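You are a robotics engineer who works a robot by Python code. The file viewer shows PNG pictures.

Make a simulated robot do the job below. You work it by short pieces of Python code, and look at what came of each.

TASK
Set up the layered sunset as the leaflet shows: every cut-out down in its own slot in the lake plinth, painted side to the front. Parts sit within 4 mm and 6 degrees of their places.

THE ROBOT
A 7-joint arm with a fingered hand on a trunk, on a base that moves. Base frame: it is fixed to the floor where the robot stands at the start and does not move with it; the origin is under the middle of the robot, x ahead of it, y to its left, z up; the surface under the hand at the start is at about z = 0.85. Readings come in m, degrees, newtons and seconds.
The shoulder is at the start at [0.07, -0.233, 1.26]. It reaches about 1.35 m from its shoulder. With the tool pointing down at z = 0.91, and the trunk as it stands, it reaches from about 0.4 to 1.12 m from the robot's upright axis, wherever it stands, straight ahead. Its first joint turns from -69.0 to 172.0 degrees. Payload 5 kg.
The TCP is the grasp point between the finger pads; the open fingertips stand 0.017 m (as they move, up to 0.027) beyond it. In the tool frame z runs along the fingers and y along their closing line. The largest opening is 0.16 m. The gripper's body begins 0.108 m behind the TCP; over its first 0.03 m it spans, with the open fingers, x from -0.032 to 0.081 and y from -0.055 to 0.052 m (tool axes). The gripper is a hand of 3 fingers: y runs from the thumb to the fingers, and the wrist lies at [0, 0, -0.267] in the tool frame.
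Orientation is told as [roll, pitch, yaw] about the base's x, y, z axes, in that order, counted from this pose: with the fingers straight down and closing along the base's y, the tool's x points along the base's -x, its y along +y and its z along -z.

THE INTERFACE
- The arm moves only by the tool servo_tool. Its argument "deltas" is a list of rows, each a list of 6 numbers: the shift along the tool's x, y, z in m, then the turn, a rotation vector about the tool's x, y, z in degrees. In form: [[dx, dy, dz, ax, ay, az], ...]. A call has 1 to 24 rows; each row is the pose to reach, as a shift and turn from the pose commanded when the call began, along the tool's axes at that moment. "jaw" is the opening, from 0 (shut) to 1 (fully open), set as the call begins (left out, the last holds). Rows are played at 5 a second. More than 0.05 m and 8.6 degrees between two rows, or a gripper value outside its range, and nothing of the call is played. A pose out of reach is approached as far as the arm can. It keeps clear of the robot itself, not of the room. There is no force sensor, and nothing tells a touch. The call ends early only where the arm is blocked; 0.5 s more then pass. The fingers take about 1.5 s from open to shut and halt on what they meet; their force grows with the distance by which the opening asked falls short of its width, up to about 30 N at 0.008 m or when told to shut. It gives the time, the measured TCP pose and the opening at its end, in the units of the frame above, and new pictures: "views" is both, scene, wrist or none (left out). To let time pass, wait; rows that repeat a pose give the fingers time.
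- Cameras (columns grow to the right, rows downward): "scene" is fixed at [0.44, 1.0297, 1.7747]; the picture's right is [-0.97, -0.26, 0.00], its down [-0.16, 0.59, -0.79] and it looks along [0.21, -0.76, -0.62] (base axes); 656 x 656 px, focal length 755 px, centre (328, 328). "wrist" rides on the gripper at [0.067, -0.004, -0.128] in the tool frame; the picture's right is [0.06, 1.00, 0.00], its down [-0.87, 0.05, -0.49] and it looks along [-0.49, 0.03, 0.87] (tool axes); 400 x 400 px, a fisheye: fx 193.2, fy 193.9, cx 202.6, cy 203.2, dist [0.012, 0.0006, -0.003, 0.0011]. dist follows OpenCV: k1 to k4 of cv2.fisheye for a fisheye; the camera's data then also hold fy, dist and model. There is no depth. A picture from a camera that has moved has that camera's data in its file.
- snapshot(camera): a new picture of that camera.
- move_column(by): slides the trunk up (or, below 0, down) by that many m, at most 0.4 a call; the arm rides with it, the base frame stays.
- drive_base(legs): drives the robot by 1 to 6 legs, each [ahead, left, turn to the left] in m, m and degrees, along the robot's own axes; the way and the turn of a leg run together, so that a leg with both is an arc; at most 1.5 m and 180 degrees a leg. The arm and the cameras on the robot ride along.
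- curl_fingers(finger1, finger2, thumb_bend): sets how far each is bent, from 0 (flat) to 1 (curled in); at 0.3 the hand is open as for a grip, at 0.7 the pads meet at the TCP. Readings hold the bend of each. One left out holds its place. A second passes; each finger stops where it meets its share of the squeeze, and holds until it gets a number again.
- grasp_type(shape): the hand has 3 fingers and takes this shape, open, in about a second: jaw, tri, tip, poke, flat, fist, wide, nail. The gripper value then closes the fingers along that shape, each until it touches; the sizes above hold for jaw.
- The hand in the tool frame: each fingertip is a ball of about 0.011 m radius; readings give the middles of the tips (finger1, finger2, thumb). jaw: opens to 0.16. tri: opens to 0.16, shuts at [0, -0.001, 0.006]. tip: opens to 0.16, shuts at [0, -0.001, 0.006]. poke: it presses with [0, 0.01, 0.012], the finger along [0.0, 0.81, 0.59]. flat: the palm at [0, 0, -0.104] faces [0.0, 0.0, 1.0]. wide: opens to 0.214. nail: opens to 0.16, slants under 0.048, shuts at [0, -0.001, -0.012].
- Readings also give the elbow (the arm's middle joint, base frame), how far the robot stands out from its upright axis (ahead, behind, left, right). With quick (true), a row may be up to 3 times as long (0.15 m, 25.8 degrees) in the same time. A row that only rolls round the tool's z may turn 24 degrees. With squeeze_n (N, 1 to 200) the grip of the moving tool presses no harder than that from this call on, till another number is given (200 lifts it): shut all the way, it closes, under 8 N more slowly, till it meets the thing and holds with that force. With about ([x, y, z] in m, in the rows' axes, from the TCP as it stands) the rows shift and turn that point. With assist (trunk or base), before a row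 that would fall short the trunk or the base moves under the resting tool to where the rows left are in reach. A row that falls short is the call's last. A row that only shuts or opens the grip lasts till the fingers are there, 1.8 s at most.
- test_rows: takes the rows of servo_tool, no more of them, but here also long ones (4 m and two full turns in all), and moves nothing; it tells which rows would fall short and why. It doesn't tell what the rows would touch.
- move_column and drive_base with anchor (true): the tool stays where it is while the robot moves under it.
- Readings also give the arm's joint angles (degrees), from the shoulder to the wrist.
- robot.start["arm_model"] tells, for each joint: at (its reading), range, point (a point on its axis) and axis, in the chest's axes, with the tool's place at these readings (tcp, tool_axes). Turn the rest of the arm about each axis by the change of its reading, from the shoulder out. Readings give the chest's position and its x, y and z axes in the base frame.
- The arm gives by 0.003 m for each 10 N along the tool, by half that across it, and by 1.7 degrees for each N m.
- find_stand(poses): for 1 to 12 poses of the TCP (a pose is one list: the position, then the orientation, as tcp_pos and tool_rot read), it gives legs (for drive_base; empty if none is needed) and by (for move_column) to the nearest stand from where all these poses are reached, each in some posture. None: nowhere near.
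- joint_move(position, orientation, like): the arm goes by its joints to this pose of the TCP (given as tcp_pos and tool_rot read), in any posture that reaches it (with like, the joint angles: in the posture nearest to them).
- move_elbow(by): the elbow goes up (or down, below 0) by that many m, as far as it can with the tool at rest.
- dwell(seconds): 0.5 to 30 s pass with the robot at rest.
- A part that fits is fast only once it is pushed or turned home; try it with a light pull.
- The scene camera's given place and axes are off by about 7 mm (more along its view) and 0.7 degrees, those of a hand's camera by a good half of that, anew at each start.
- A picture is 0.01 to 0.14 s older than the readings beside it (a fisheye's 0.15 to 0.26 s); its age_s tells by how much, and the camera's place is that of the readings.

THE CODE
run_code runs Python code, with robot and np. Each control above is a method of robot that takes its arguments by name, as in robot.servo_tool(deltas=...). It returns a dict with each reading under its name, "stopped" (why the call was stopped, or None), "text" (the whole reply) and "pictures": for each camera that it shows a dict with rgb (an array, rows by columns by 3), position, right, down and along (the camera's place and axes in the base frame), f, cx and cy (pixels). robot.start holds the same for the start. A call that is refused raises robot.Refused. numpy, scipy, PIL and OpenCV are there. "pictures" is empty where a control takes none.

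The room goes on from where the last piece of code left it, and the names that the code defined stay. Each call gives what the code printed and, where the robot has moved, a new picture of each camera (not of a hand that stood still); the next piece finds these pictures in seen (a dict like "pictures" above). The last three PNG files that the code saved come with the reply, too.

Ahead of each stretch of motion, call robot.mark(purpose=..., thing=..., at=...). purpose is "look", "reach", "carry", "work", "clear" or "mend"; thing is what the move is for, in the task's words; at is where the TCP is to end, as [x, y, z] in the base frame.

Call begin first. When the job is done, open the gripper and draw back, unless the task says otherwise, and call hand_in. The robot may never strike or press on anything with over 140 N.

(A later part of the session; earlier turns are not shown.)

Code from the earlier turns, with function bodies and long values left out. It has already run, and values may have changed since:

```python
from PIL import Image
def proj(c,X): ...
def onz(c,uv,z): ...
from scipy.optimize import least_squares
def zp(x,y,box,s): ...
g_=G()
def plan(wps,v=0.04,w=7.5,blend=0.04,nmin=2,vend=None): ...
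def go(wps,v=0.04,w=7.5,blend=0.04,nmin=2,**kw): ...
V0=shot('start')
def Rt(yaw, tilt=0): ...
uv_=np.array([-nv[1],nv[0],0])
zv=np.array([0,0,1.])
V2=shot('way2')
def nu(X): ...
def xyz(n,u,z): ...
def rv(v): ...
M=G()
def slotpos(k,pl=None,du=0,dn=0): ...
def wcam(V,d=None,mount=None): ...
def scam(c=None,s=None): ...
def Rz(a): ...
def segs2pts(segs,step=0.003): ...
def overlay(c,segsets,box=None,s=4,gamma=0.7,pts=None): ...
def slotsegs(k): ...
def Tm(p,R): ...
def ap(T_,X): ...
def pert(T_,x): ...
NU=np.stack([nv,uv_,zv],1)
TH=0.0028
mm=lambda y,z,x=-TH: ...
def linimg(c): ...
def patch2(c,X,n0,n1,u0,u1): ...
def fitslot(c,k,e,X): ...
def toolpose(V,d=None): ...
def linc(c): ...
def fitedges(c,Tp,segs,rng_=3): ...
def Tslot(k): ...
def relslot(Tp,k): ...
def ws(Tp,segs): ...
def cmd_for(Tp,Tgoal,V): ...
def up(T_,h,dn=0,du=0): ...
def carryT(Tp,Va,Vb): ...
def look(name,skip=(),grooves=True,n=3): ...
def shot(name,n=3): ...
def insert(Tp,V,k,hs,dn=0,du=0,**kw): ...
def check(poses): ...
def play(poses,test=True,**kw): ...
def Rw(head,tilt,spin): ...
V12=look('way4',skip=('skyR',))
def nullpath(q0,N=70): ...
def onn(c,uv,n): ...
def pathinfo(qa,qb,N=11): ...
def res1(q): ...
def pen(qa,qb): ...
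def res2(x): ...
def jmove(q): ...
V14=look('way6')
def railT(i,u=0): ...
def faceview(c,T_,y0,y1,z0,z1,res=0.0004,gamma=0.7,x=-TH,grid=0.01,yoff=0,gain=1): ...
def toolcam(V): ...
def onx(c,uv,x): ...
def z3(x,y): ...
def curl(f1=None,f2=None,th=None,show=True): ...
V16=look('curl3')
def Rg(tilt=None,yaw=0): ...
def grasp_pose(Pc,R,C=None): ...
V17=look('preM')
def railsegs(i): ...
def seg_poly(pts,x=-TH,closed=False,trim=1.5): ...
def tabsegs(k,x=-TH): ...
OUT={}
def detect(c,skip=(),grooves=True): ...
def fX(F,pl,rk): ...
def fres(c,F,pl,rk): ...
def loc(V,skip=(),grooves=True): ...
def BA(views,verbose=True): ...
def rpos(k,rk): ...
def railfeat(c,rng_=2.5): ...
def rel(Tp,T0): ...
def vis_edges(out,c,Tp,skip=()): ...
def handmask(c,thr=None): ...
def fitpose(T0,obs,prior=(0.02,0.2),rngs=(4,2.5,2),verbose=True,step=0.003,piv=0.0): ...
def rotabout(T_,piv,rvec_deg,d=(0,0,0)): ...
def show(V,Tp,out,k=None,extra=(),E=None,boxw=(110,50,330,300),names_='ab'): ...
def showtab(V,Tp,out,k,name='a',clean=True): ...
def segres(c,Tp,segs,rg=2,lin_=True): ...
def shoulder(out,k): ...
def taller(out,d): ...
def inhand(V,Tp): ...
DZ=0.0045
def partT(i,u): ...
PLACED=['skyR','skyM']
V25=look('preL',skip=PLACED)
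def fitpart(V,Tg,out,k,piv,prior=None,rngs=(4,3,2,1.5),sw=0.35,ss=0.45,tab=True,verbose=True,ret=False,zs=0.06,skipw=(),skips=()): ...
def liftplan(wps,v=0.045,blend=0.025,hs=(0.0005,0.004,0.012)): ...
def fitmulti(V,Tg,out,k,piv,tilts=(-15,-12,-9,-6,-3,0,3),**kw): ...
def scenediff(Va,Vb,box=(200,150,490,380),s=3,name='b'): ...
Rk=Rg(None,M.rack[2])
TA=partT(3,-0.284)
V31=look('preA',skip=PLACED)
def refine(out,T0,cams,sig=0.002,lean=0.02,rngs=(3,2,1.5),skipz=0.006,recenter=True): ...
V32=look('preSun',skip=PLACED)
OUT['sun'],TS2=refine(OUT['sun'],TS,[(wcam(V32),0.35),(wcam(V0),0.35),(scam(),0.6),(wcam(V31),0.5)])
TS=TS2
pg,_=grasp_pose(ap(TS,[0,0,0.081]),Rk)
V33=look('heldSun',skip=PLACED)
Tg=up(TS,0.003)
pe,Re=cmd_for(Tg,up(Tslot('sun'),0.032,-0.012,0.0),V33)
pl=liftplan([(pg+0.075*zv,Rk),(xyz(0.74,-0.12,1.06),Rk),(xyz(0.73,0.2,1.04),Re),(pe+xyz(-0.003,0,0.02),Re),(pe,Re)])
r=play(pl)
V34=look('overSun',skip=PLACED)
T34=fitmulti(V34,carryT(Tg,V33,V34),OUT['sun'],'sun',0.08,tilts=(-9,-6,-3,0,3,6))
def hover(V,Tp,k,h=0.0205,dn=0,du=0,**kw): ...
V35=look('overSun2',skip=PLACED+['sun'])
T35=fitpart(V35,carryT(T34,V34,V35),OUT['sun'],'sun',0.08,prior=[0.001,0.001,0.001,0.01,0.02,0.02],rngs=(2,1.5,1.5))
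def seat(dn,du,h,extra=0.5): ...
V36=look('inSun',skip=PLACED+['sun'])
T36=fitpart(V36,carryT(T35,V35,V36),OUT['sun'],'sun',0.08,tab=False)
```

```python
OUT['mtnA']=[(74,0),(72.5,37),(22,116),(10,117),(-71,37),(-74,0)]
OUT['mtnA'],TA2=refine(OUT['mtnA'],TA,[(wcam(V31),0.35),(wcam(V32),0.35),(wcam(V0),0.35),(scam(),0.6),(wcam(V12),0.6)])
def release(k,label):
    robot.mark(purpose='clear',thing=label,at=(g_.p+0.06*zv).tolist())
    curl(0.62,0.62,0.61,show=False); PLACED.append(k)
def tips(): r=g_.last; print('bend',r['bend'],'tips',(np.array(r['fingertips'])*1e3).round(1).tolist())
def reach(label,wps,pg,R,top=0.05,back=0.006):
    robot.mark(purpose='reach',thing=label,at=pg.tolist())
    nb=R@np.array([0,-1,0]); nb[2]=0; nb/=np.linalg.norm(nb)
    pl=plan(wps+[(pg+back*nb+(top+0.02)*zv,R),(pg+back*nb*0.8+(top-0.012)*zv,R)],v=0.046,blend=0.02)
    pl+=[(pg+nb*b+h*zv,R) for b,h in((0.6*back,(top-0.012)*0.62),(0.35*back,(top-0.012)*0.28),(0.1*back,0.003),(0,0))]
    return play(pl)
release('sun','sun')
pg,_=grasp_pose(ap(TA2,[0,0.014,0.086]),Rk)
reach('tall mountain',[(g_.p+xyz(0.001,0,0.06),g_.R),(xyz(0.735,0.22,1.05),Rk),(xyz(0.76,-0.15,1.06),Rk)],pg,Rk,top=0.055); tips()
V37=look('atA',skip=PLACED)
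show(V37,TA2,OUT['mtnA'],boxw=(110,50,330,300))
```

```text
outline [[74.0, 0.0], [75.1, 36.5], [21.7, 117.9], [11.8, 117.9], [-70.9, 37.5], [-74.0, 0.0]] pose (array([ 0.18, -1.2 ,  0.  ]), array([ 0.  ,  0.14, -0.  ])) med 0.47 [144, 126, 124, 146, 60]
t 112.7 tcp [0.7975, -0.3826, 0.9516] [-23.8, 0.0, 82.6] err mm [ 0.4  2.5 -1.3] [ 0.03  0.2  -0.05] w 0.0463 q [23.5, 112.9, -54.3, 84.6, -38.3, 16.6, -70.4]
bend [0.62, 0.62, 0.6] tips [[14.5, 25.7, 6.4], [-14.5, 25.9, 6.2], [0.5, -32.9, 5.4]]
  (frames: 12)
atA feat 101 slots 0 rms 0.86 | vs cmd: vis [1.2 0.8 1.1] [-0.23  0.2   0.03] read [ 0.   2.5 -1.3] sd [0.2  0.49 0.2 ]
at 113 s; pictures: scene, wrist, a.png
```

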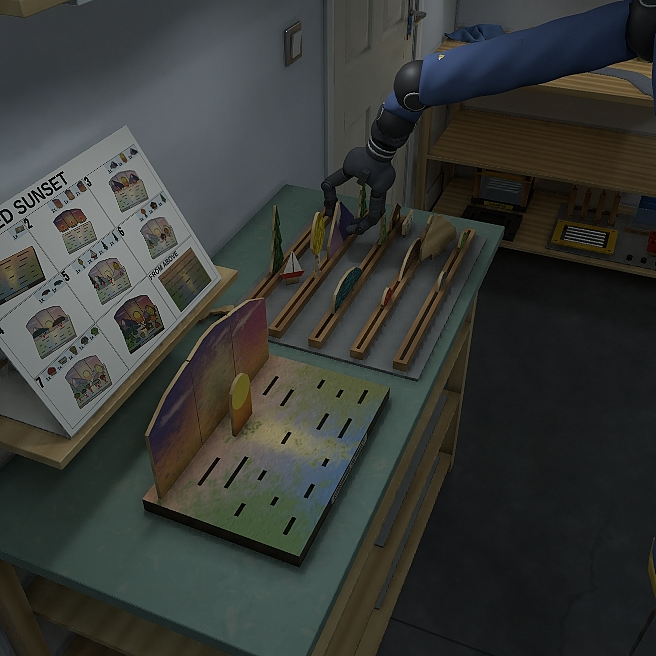

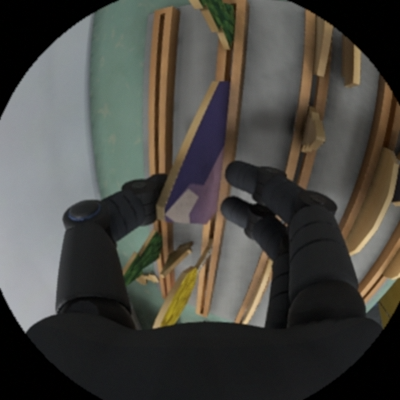

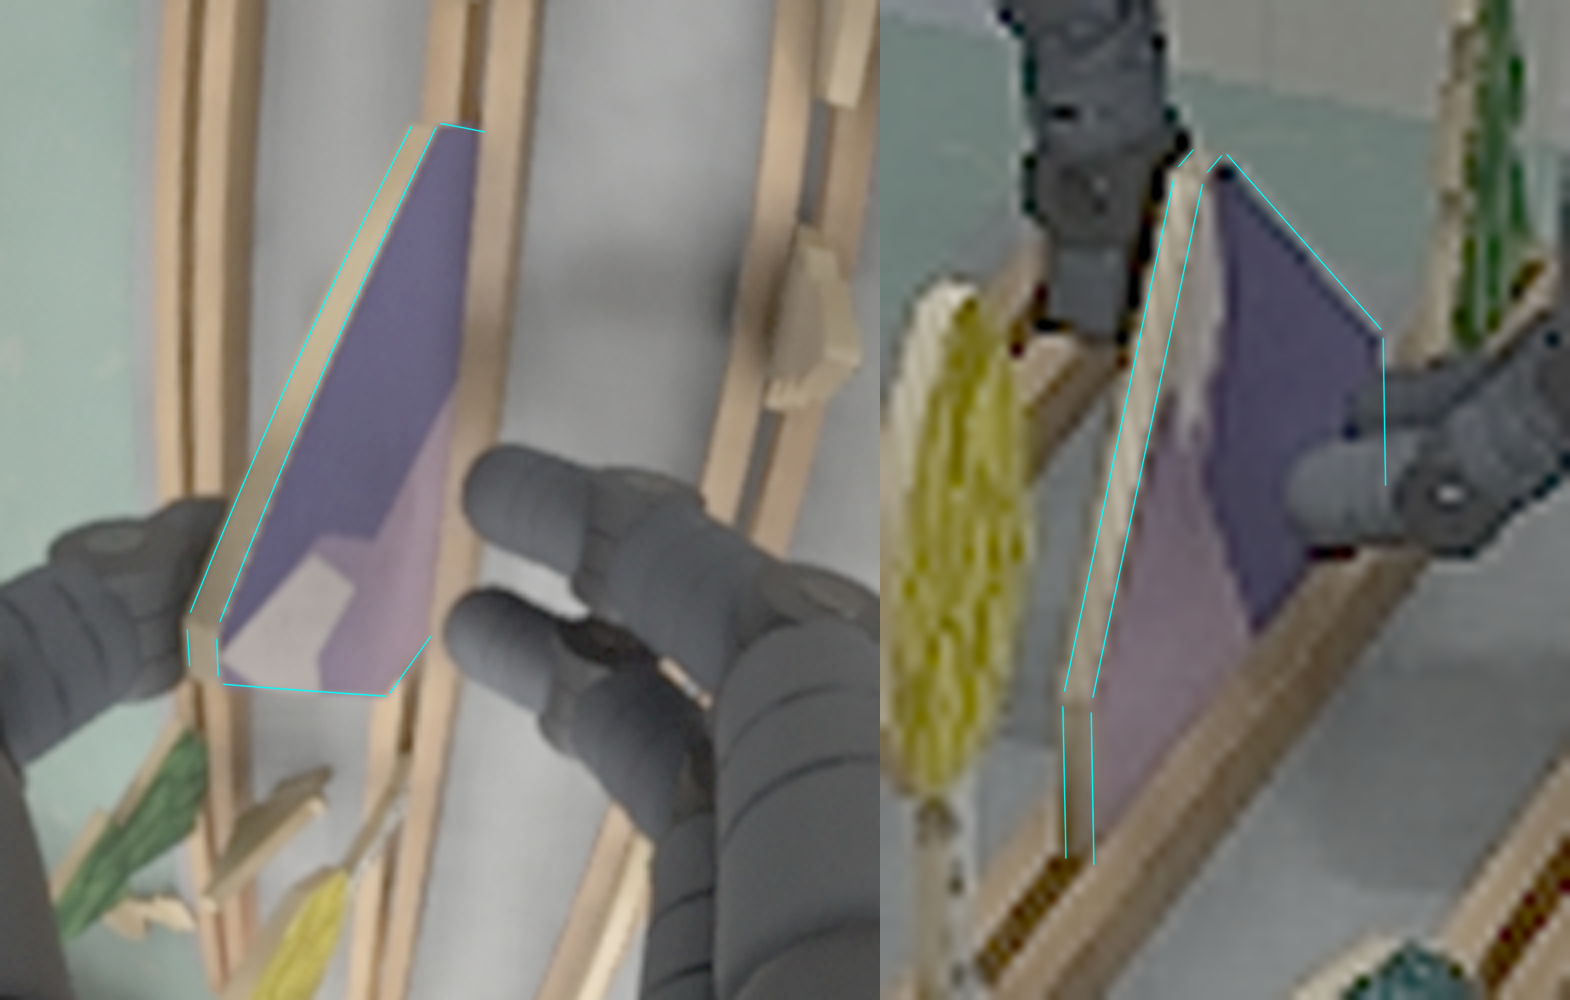

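```python
def grip(k,label,Tpart,hc,dtilt=2.9,raise_=5.0,cmd=(0.9,0.9,0.635)):
    curl(*cmd); V=look('held_'+k,skip=PLACED)
    robot.mark(purpose='carry',thing=label,at=(slotpos(k)+hc*zv).tolist())
    return V,rotabout(Tpart,hc,[0,dtilt,0],(0,0,raise_))
def carry(k,V,Tg,wps,hc,h=0.026,dn=-0.004,du=0,tilts=(-10,-7,-4,-2,0,2,5),come=(-0.008,0,0.025),**kw):
    pe,Re=cmd_for(Tg,up(Tslot(k),h,dn,du),V)
    pl=liftplan([(p,Re if R is None else R) for p,R in wps]+[(pe+xyz(*come),Re),(pe,Re)])
    play(pl); tips()
    Vn=look('over_'+k,skip=PLACED)
    Tn=fitmulti(Vn,carryT(Tg,V,Vn),OUT[k],k,hc,tilts=tilts,**kw)
    print('REL',relslot(Tn,k)); inhand(Vn,Tn)
    show(Vn,Tn,OUT[k],k,slotsegs(k)); showtab(Vn,Tn,OUT[k],k,'b')
    return Vn,Tn
OUT['mtnA'],TA2=refine([(74,0),(74,36.5),(21.7,117.9),(11.8,117.9),(-71.5,37.5),(-72,0)],TA2,[(wcam(V37),0.3),(wcam(V31),0.35),(wcam(V32),0.35),(wcam(V0),0.35),(scam(),0.6)])
Vh,Tg=grip('mtnA','tall mountain',TA2,0.086)
Vo,To=carry('mtnA',Vh,Tg,[(pg+0.085*zv,Rk),(xyz(0.77,-0.24,1.075),Rk),(xyz(0.735,-0.05,1.07),Rk),(xyz(0.72,0.41,1.03),None)],0.086,come=(-0.012,0,0.02))
```

```text
outline [[74.4, 0.0], [75.8, 37.2], [22.2, 118.4], [12.5, 118.4], [-70.1, 37.8], [-74.4, 0.0]] pose (array([ 0.12, -0.62,  0.  ]), array([ 0.  , -0.25,  0.  ])) med 0.58 [142, 142, 134, 124, 146]
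bend [0.75, 0.75, 0.63] tips [[14.7, 0.6, -3.7], [-15.4, 0.9, -2.8], [0.1, -26.0, 5.4]] w 0.0173 None
  (frames: 9)
held_mtnA feat 101 slots 0 rms 0.91 | vs cmd: vis [ 1.1  0.7 -0.9] [-0.22  0.21  0.03] read [-0.1  2.4 -1.3] sd [0.2  0.5  0.19]
t 120.3 tcp [0.8176, 0.3274, 0.9797] [-26.6, -0.2, 82.5] err mm [-2.6  0.4  0. ] [0.22 0.16 0.12] w 0.0145 q [-42.0, 136.1, 29.5, 125.5, -55.4, -12.7, 4.5]
bend [0.79, 0.78, 0.63] tips [[15.2, -6.1, -7.6], [-15.3, -5.7, -8.0], [0.4, -27.1, 4.4]]
  (frames: 12)
over_mtnA feat 11 slots 11 rms 0.82 | vs cmd: vis [-2.7 -1.5  0.2] [0.05 0.17 0.01] read [-2.6  0.   0. ] sd [0.26 0.43 0.39]
[(np.float64(0.72), -10), (np.float64(0.78), -7), (np.float64(1.39), -2), (np.float64(1.78), 0), (np.float64(1.86), -4), (np.float64(1.92), 2), (np.float64(2.47), 5)]
fit n [85, 73] med 0.39 shift [-0. -0.  0.] [ 0.13 -0.03  0.07]
REL (array([ 5.67,  0.41, 25.12]), array([ 1.75, -7.59, -0.06]))
in hand: tilt 19.0 yaw 0.2 C [ 15.2 -14.9   1.2] h 83.2
at 120 s; pictures: scene, wrist, a.png, b.png
```

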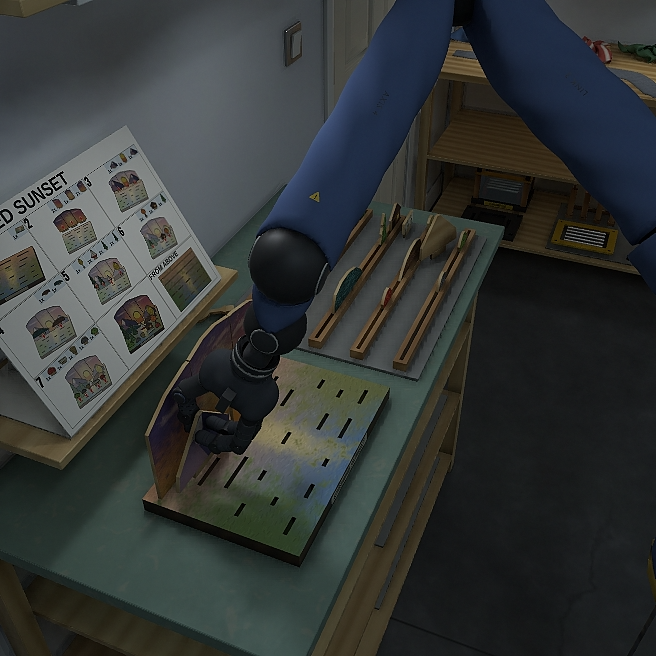

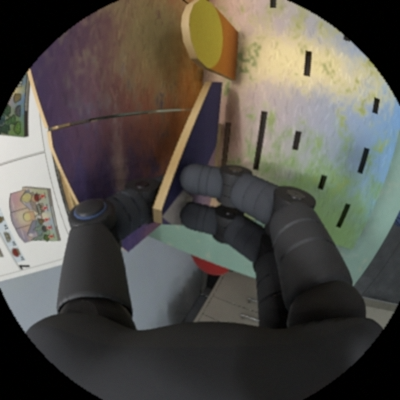

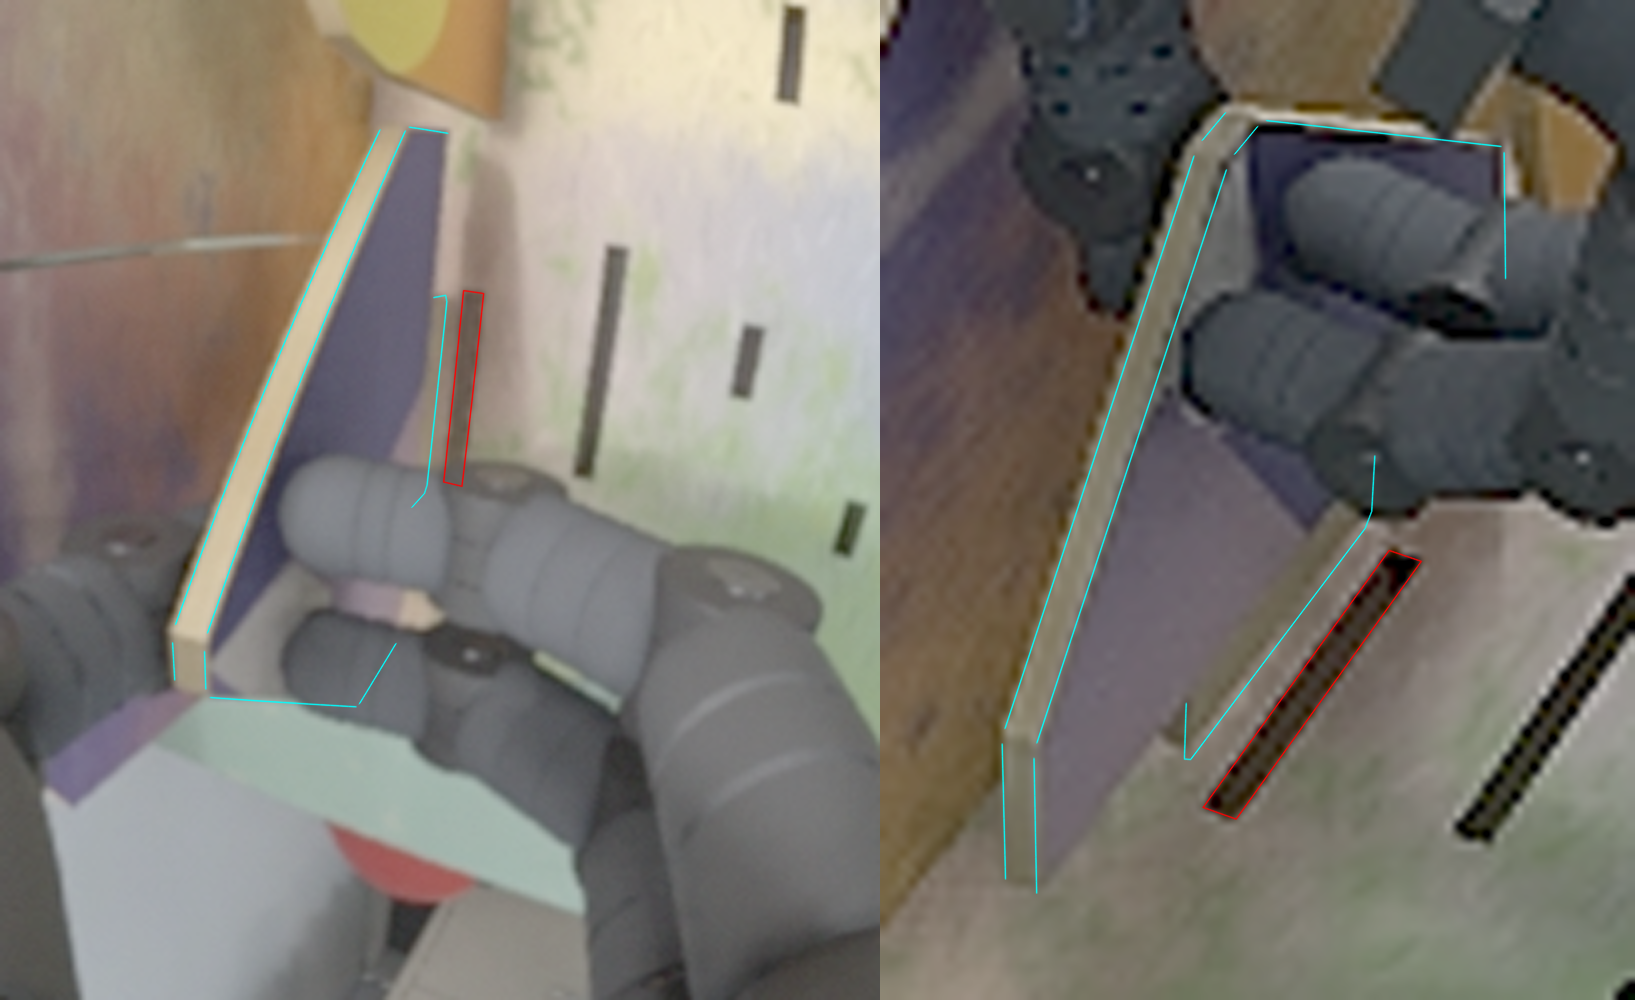

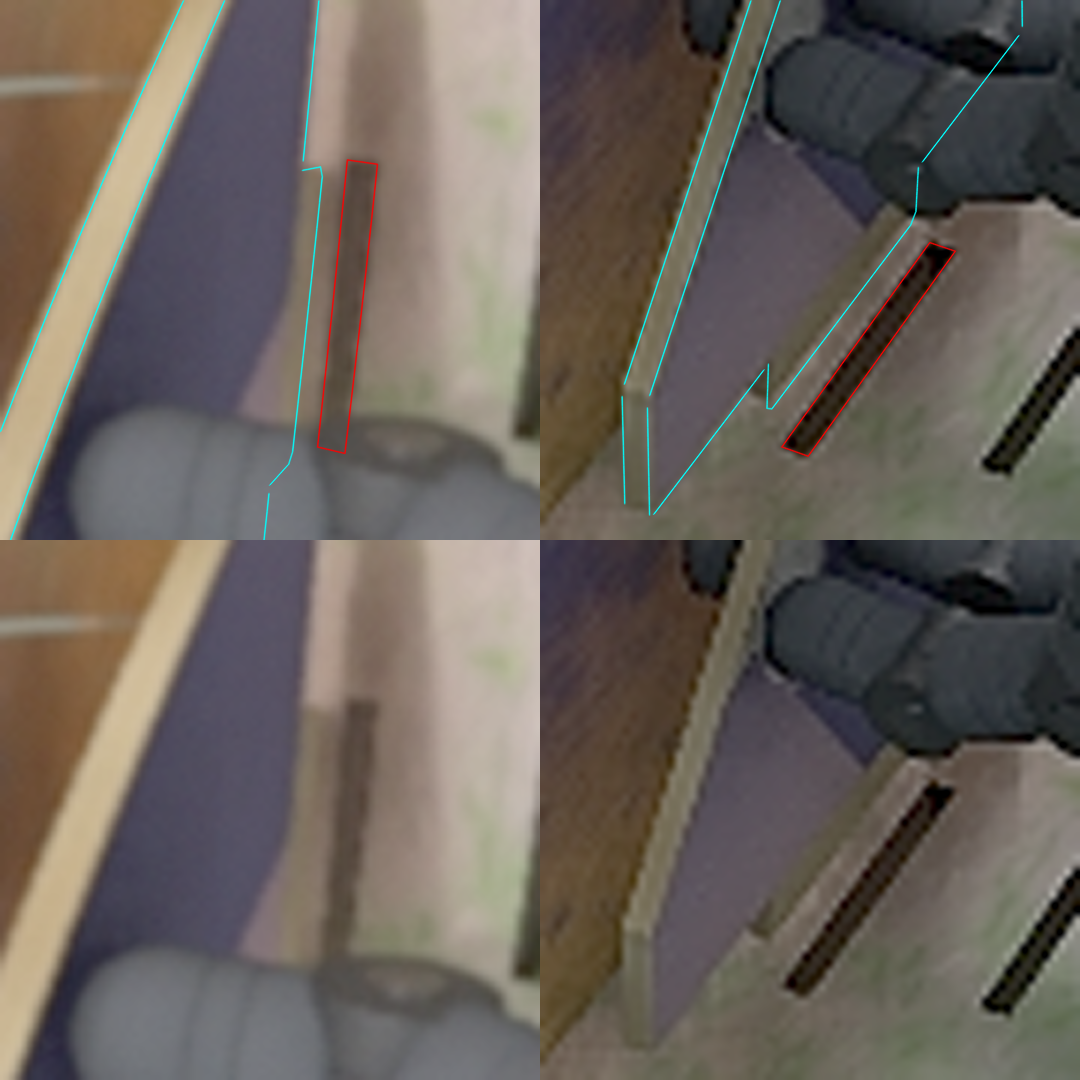

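```python
TIGHT=[0.001,0.001,0.001,0.008,0.02,0.015]
def hover(V,Tp,k,hc,h=0.0205,dn=0,du=0,lean=0,**kw):
    goal=rotabout(up(Tslot(k),h,dn,du),-0.016,[0,lean,0])
    pl=plan([cmd_for(Tp,goal,V)],v=0.008,w=2.5); play(pl)
    Vn=look('hover_'+k,skip=PLACED+[k])
    Tn=fitpart(Vn,carryT(Tp,V,Vn),OUT[k],k,hc,prior=TIGHT,rngs=(2.5,1.5,1.5),**kw)
    print('REL',relslot(Tn,k),'TIP',tiperr(Tn,k),'prev-fit TIP',tiperr(carryT(Tp,V,Vn),k)); showtab(Vn,Tn,OUT[k],k)
    return Vn,Tn
def tiperr(Tp,k): return (ap(np.linalg.inv(Tslot(k))@Tp,[0,0,-0.0163])*1e3).round(2)
Vo,To=hover(Vo,To,'mtnA',0.086,lean=-1.2,dn=-0.001)
```

```text
t 121.6 tcp [0.8212, 0.3301, 0.9767] [-20.5, 1.7, 82.5] err mm [-0.9  1.4 -0.2] [ 0.03 -0.11 -0.01] w 0.0145 q [-42.8, 137.7, 30.2, 121.5, -56.1, -4.2, 2.1]
  (frames: 12)
hover_mtnA feat 9 slots 9 rms 0.76 | vs cmd: vis [-0.9 -0.3  0.4] [-0.07 -0.17 -0.02] read [-1.1  1.2 -0.2] sd [0.24 0.38 0.4 ]
fit n [143, 61] med 0.31 shift [ 0.1  0.  -0.1] [-0.39 -0.41 -0.51]
REL (array([ 1.64,  0.48, 20.78]), array([-0.51, -1.95, -0.54])) TIP [2.19 0.33 4.49] prev-fit TIP [1.34 1.02 4.55]
at 122 s; pictures: scene, wrist, a.png
```

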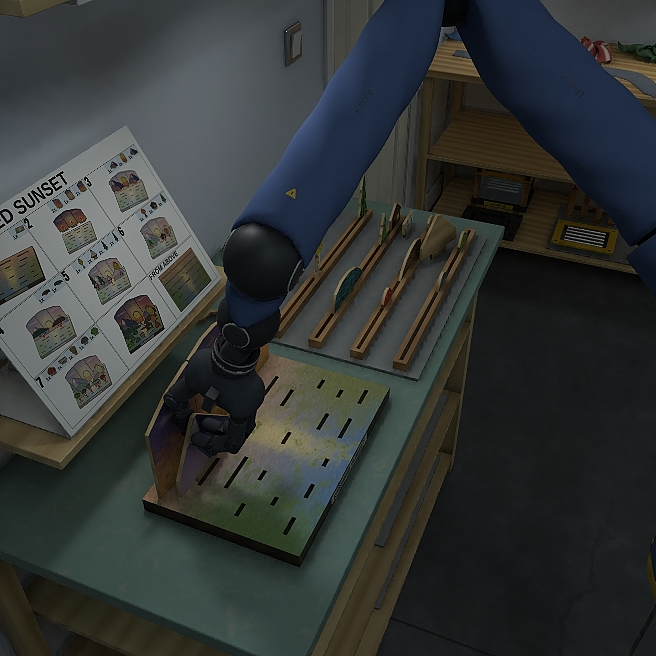

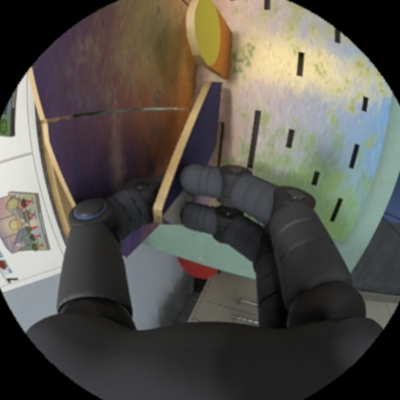

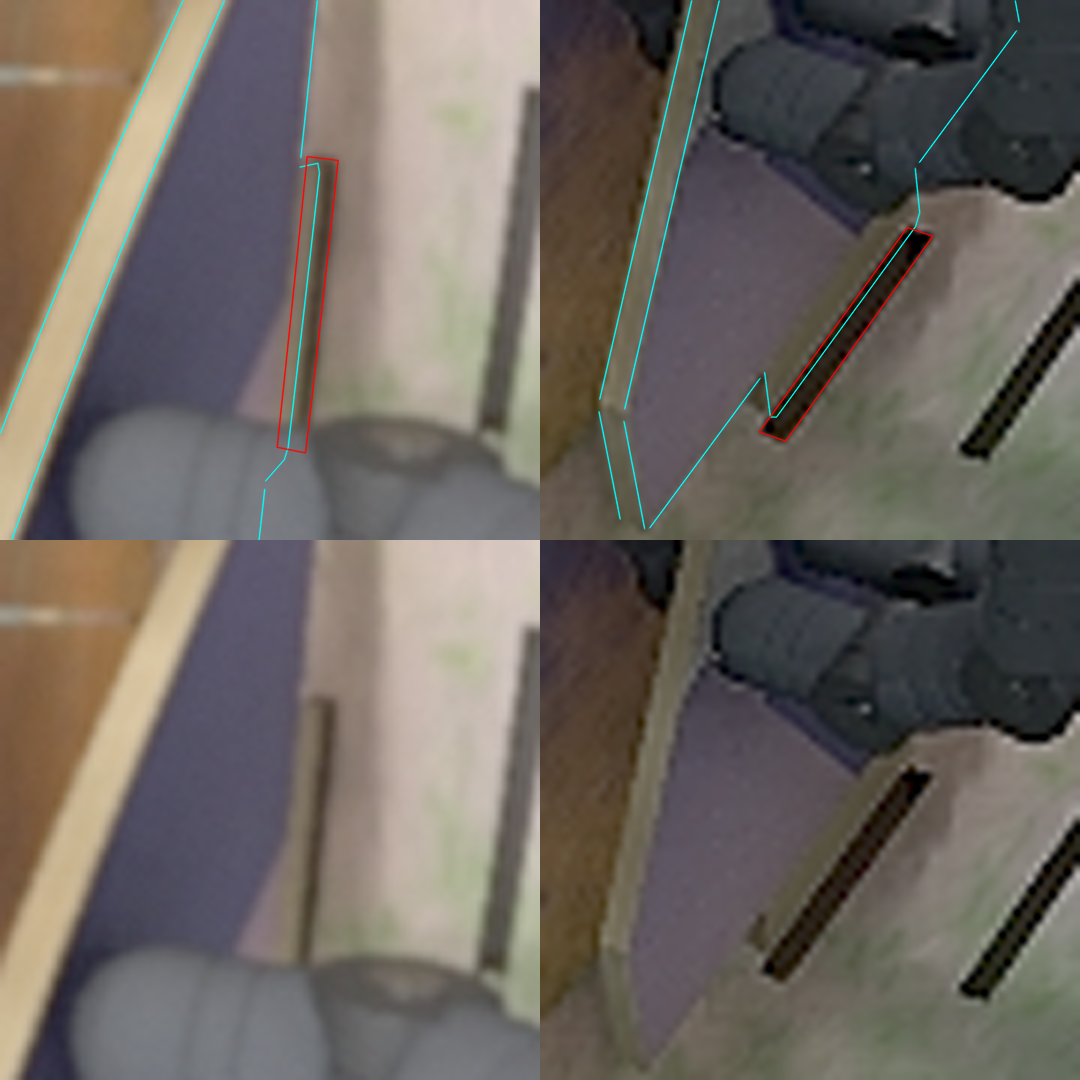

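```python
def seatcheck(V,Tp,k,hc,dn,du,h,extra=0.5):
    seat(dn,du,h,extra)
    Vn=look('in_'+k,skip=PLACED+[k])
    Tn=fitpart(Vn,carryT(Tp,V,Vn),OUT[k],k,hc,tab=False)
    print('REL',relslot(Tn,k)); tips(); showtab(Vn,Tn,OUT[k],k); return Vn,Tn
Vi,Ti=seatcheck(Vo,To,'mtnA',0.086,-2.4,-0.5,20.8)
```

```text
t 123.4 tcp [0.8202, 0.3291, 0.9551] [-20.6, 1.8, 82.5] err mm [ 0.5  0.5 -0.5] [-0.09 -0.2  -0.01] w 0.0145 q [-44.7, 137.8, 29.7, 121.5, -54.9, -6.1, 2.4]
in_mtnA feat 10 slots 10 rms 0.89 | vs cmd: vis [1.6 0.1 1.6] [-0.11 -0.21 -0.07] read [ 0.4  0.6 -0.5] sd [0.21 0.35 0.42]
fit n [81, 37] med 0.46 shift [-0.1  0.1 -0.2] [0.31 1.09 1.16]
REL (array([0.05, 0.87, 0.43]), array([-0.24, -0.9 ,  0.58]))
bend [0.79, 0.78, 0.63] tips [[15.2, -6.1, -7.6], [-15.3, -5.7, -8.0], [0.4, -27.1, 4.4]]
at 123 s; pictures: scene, wrist, a.png
```

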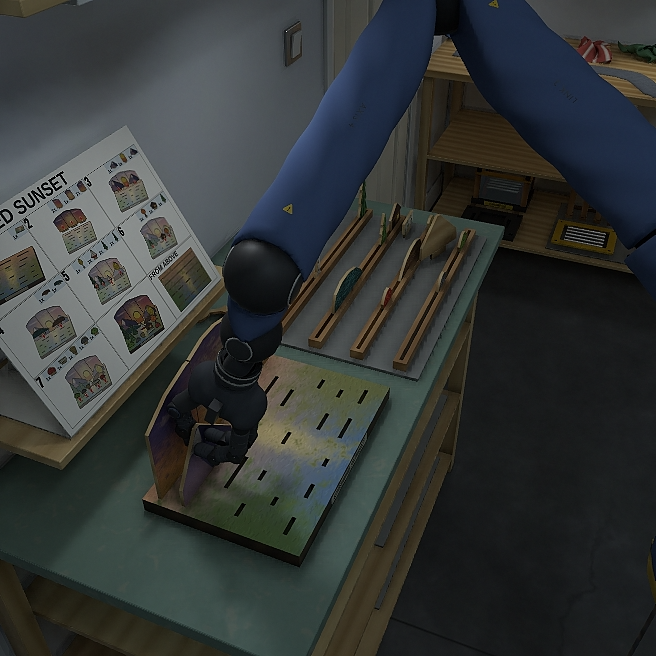

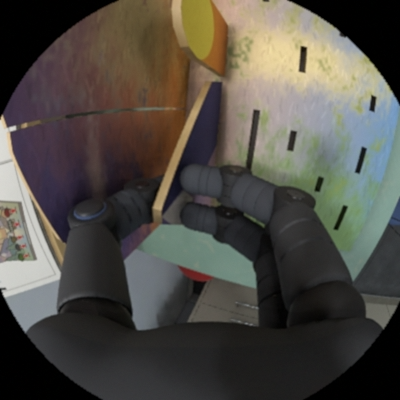

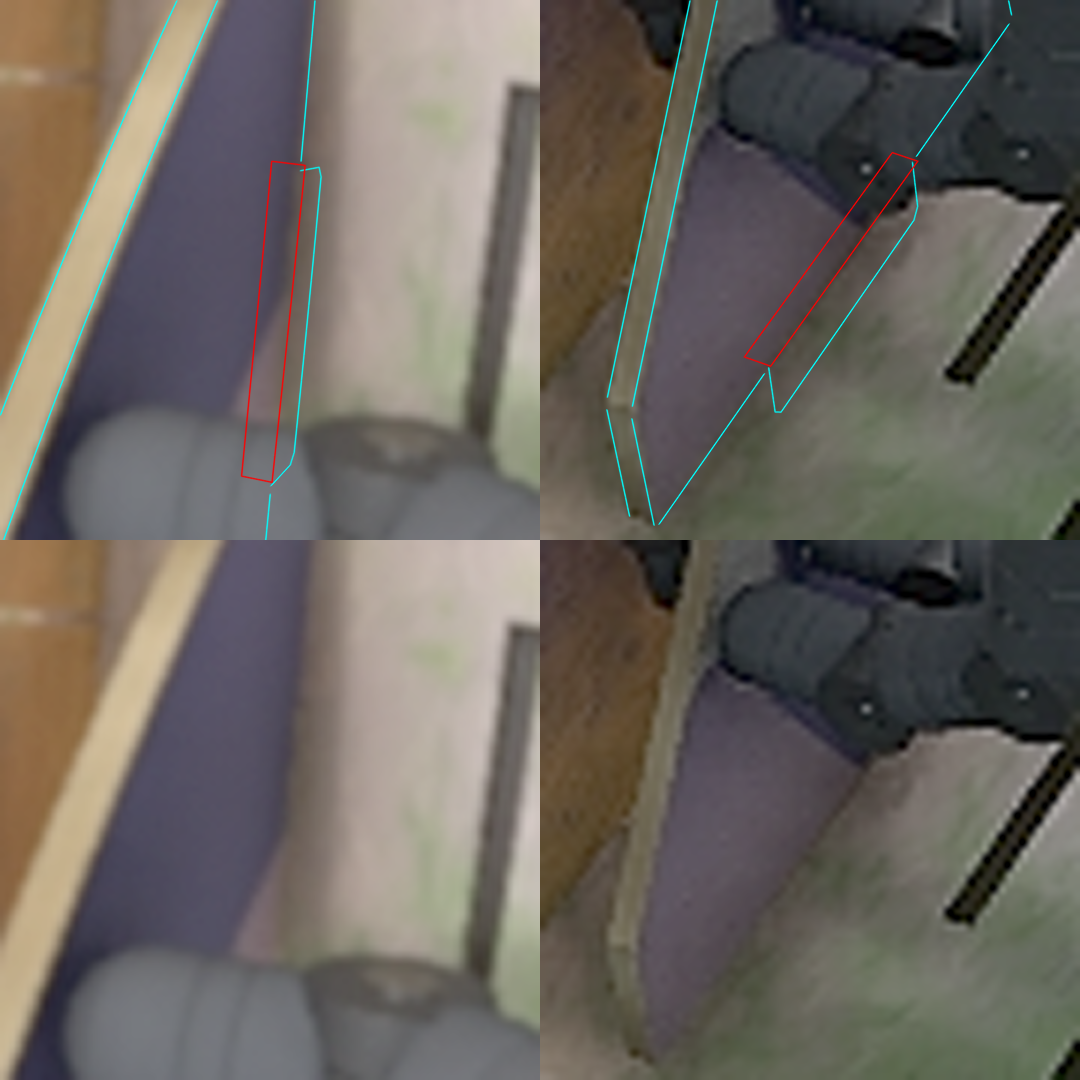

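```python
b=(365,185); Sc=scam()
ZM=0.853
a_=nu(onz(Sc,zp(503,682,b,9),ZM+0.0163)); b_=nu(onz(Sc,zp(818,480,b,9),ZM+0.0163)); t1=nu(onz(Sc,zp(603,668,b,9),ZM)); t2=nu(onz(Sc,zp(728,575,b,9),ZM))
print(a_,b_,t1,t2,np.linalg.norm(a_-b_),np.degrees(np.arctan2(a_[0]-b_[0],a_[1]-b_[1])))
yawB=180-np.degrees(np.arctan2(a_[0]-b_[0],a_[1]-b_[1])); RB=Rz(yawB)@NU
TB=Tm(xyz(*((a_+b_)/2))-TH*RB[:,0],RB)
ims=[faceview(wcam(V),TB,-0.09,0.09,-0.025,0.115,0.0004,0.6) for V in(V16,V17,V25,V31,V32)]+[faceview(Sc,TB,-0.09,0.09,-0.025,0.115,0.0004,0.6,x=TH)]
Image.fromarray(np.vstack([np.hstack(ims[:3]),np.hstack(ims[3:])])).save('a.png')
Image.fromarray(np.vstack([np.hstack([faceview(c,partT(i,0),-0.47,-0.05,-0.01,0.075,0.00035,gain=g)]) for i in(1,0) for c,g in((scam(),1.3),(wcam(V25),1.2))])).save('b.png')
```

```text
[ 0.67042431 -0.29432904  0.8693    ] [ 0.62589409 -0.41666558  0.8693    ] [ 0.6561878  -0.33485524  0.853     ] [ 0.64001381 -0.3893058   0.853     ] 0.13018898185649802 20.00138615256631
at 123 s; pictures: a.png, b.png
```

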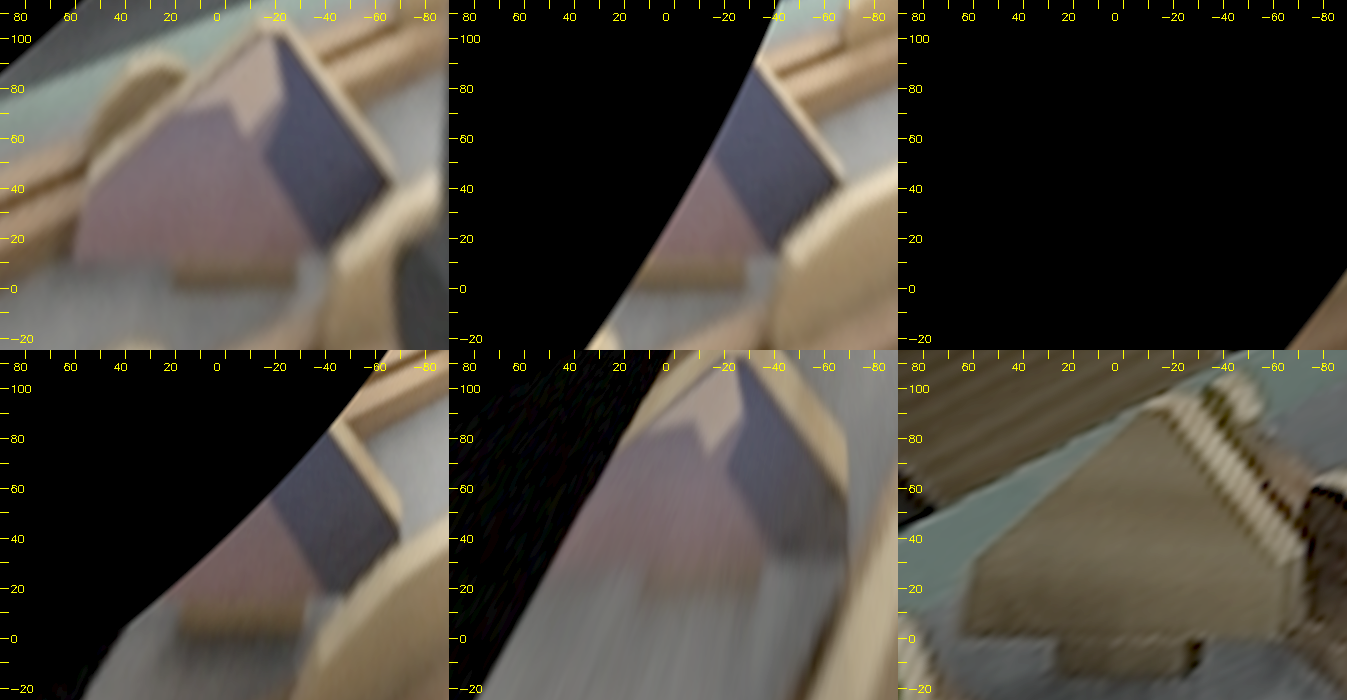

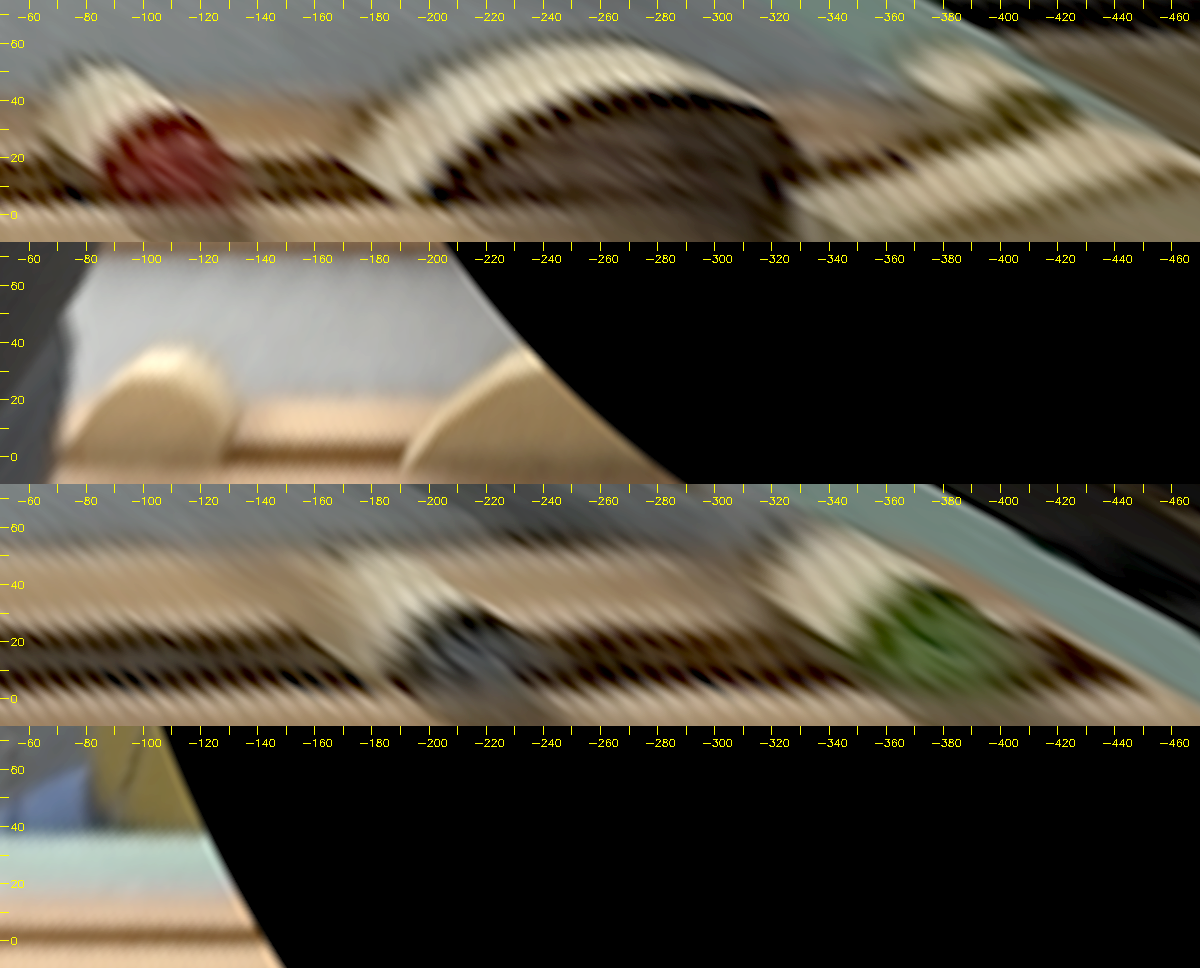

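```python
ZM=M.rack[3]-DZ-0.0163
def tile2px(c,T_,px,py,x,y1=0.09,z1=0.115,res=0.0004): return proj(c,ap(T_,[x,y1-px*res,z1-py*res]))
c16=wcam(V16); c0=wcam(V0)
obs=[(c16,tile2px(c16,TB,73,262,-TH),0,-TH),(c16,tile2px(c16,TB,387,182,-TH),3,-TH),(c16,tile2px(c16,TB,272,32,-TH),2,-TH),(c16,tile2px(c16,TB,90,188,-TH),1,-TH),
 (Sc,tile2px(Sc,TB,65,286,TH),0,TH),(Sc,tile2px(Sc,TB,75,206,TH),1,TH),(Sc,tile2px(Sc,TB,265,56,TH),2,TH),(Sc,tile2px(Sc,TB,383,215,TH),3,TH),(Sc,tile2px(Sc,TB,388,286,TH),4,TH)]
def un(x):
    Pp=np.array([(x[3],0),x[4:6],x[6:8],x[8:10],(-x[3],0)]); return Pp,Tm(xyz(x[0]*1e-3,x[1]*1e-3,ZM+0.0163),Rz(x[2])@NU)
s=least_squares(lambda x:np.concatenate([proj(c,ap(un(x)[1],mm(*un(x)[0][i],xx)))-q for c,q,i,xx in obs]),[645,-355,160,64,60,32,-15,92,-63,29]); print(s.x.round(1),s.fun.round(1))
Pp,TB=un(s.x)
OUT['mtnB']=[tuple(Pp[0]),tuple(Pp[1]),(Pp[2][0]+4,Pp[2][1]),(Pp[2][0]-4,Pp[2][1]),tuple(Pp[3]),tuple(Pp[4])]
def drawpart(c,Tp,out,k,hw=40,size=450,g=0.6):
    o=ap(np.linalg.inv(Tp),c['position']); xx=-TH if o[0]<0 else TH
    q=proj(c,ap(Tp,[0,0,max(p[1] for p in out)*4e-4])).astype(int); H_=c['rgb'].shape[0]; q=np.clip(q,hw,H_-hw); bx=(q[0]-hw,q[1]-hw,q[0]+hw,q[1]+hw)
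    return overlay(c,[ws(Tp,seg_poly(out,xx,closed=True,trim=0)+tabsegs(k,xx)),ws(Tp,seg_poly(out,-xx,trim=0))],bx,size/(2*hw),g)
def grid(ims,n=3,name='a'):
    ims=list(ims)+[0*ims[0]]*(-len(ims)%n); Image.fromarray(np.vstack([np.hstack(ims[i:i+n]) for i in range(0,len(ims),n)])).save(name+'.png')
grid([drawpart(c,TB,OUT['mtnB'],'mtnB') for c in(c16,wcam(V32),c0,wcam(V2),Sc,wcam(V14))])
```

```text
[ 648.7 -351.3  160.3   65.2   58.8   33.1  -15.9   93.9  -63.4   31.1] [-0.7 -0.2 -0.9 -0.2 -0.6 -0.1  0.2  0.1  0.5  0.2  0.   0.1  0.5 -0.4
  0.5 -0.5  0.4  0.6]
at 123 s; pictures: a.png
```

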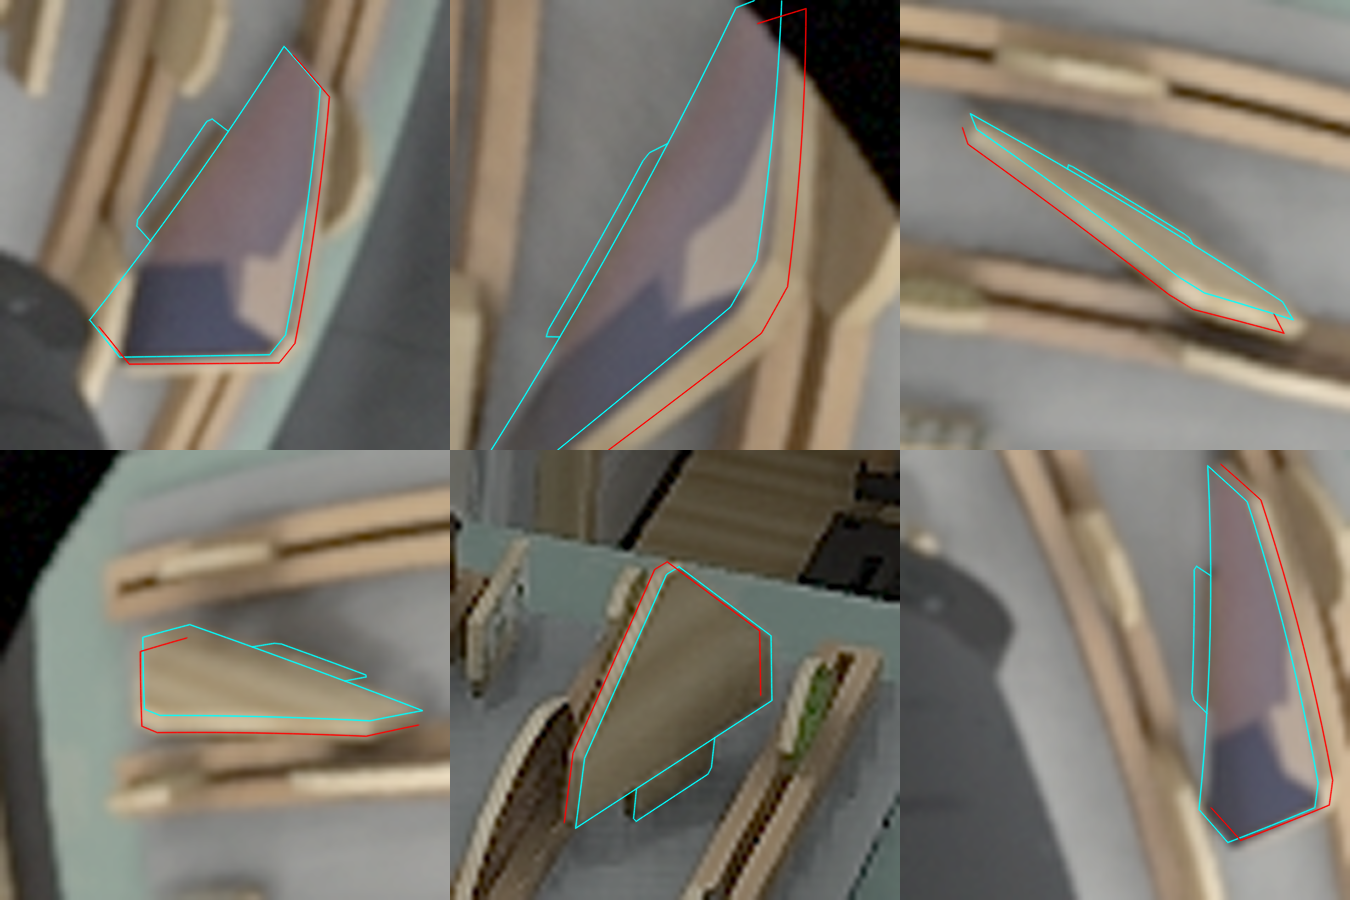

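```python
def Rpart(Tp,tilt=24): return Tp[:3,:3]@NU.T@Rt(90,tilt)
def tilt_about(p,R,pt,deg):
    Q=rv(-uv_*np.radians(deg)); return pt+Q@(p-pt),Q@R
release('mtnA','tall mountain')
RkB=Rpart(TB); pgB,_=grasp_pose(ap(TB,[0,-0.011,0.068]),RkB)
tipw=g_.p+g_.R@np.array([0,-0.031,0.005])
p1,R1=tilt_about(g_.p,g_.R,tipw,4)
robot.mark(purpose='reach',thing='second mountain',at=pgB.tolist())
nb=TB[:3,0]
pl=plan([(p1+0.03*zv,R1),(p1+0.062*zv,R1),(xyz(0.71,0.36,1.06),Rt(75,22)),(xyz(0.69,0.05,1.07),Rt(10,12)),(xyz(0.66,-0.2,1.06),Rt(-55,-5)),(pgB+0.006*nb+0.085*zv,RkB),(pgB+0.005*nb+0.052*zv,RkB)],v=0.04,w=7.8,blend=0.015)
print(len(pl)); play(pl); tips()
V38=look('preB',skip=PLACED)
TB2=fitpose(TB,[(wcam(V38),vis_edges(OUT['mtnB'],wcam(V38),TB)+shoulder(OUT['mtnB'],'mtnB'),0.35)],prior=[0.002,0.002,0.0005,0.002,0.002,0.03],rngs=(4,3,2))[0]
grid([drawpart(wcam(V38),TB2,OUT['mtnB'],'mtnB',80,800)],1)
```

```text
31
t 132.7 tcp [0.6074, -0.4315, 0.987] [-23.9, 0.2, -117.5] err mm [ 1.5  0.8 -0.4] [ 0.13 -0.18  0.17] w 0.0439 q [-29.9, 120.2, -40.7, 59.4, -67.6, 67.0, 100.5]
bend [0.62, 0.62, 0.61] tips [[14.7, 26.8, 6.1], [-15.0, 26.6, 6.1], [-0.2, -29.7, 5.3]]
  (frames: 12)
preB feat 77 slots 0 rms 0.62 | vs cmd: vis [0.4 0.3 0.1] [ 0.18 -0.18  0.1 ] read [ 1.4  1.  -0.4] sd [0.26 0.5  0.28]
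fit n [87] med 0.34 shift [1.7 1.5 0.2] [-0.03 -0.06  1.35]
at 133 s; pictures: scene, wrist, a.png
```

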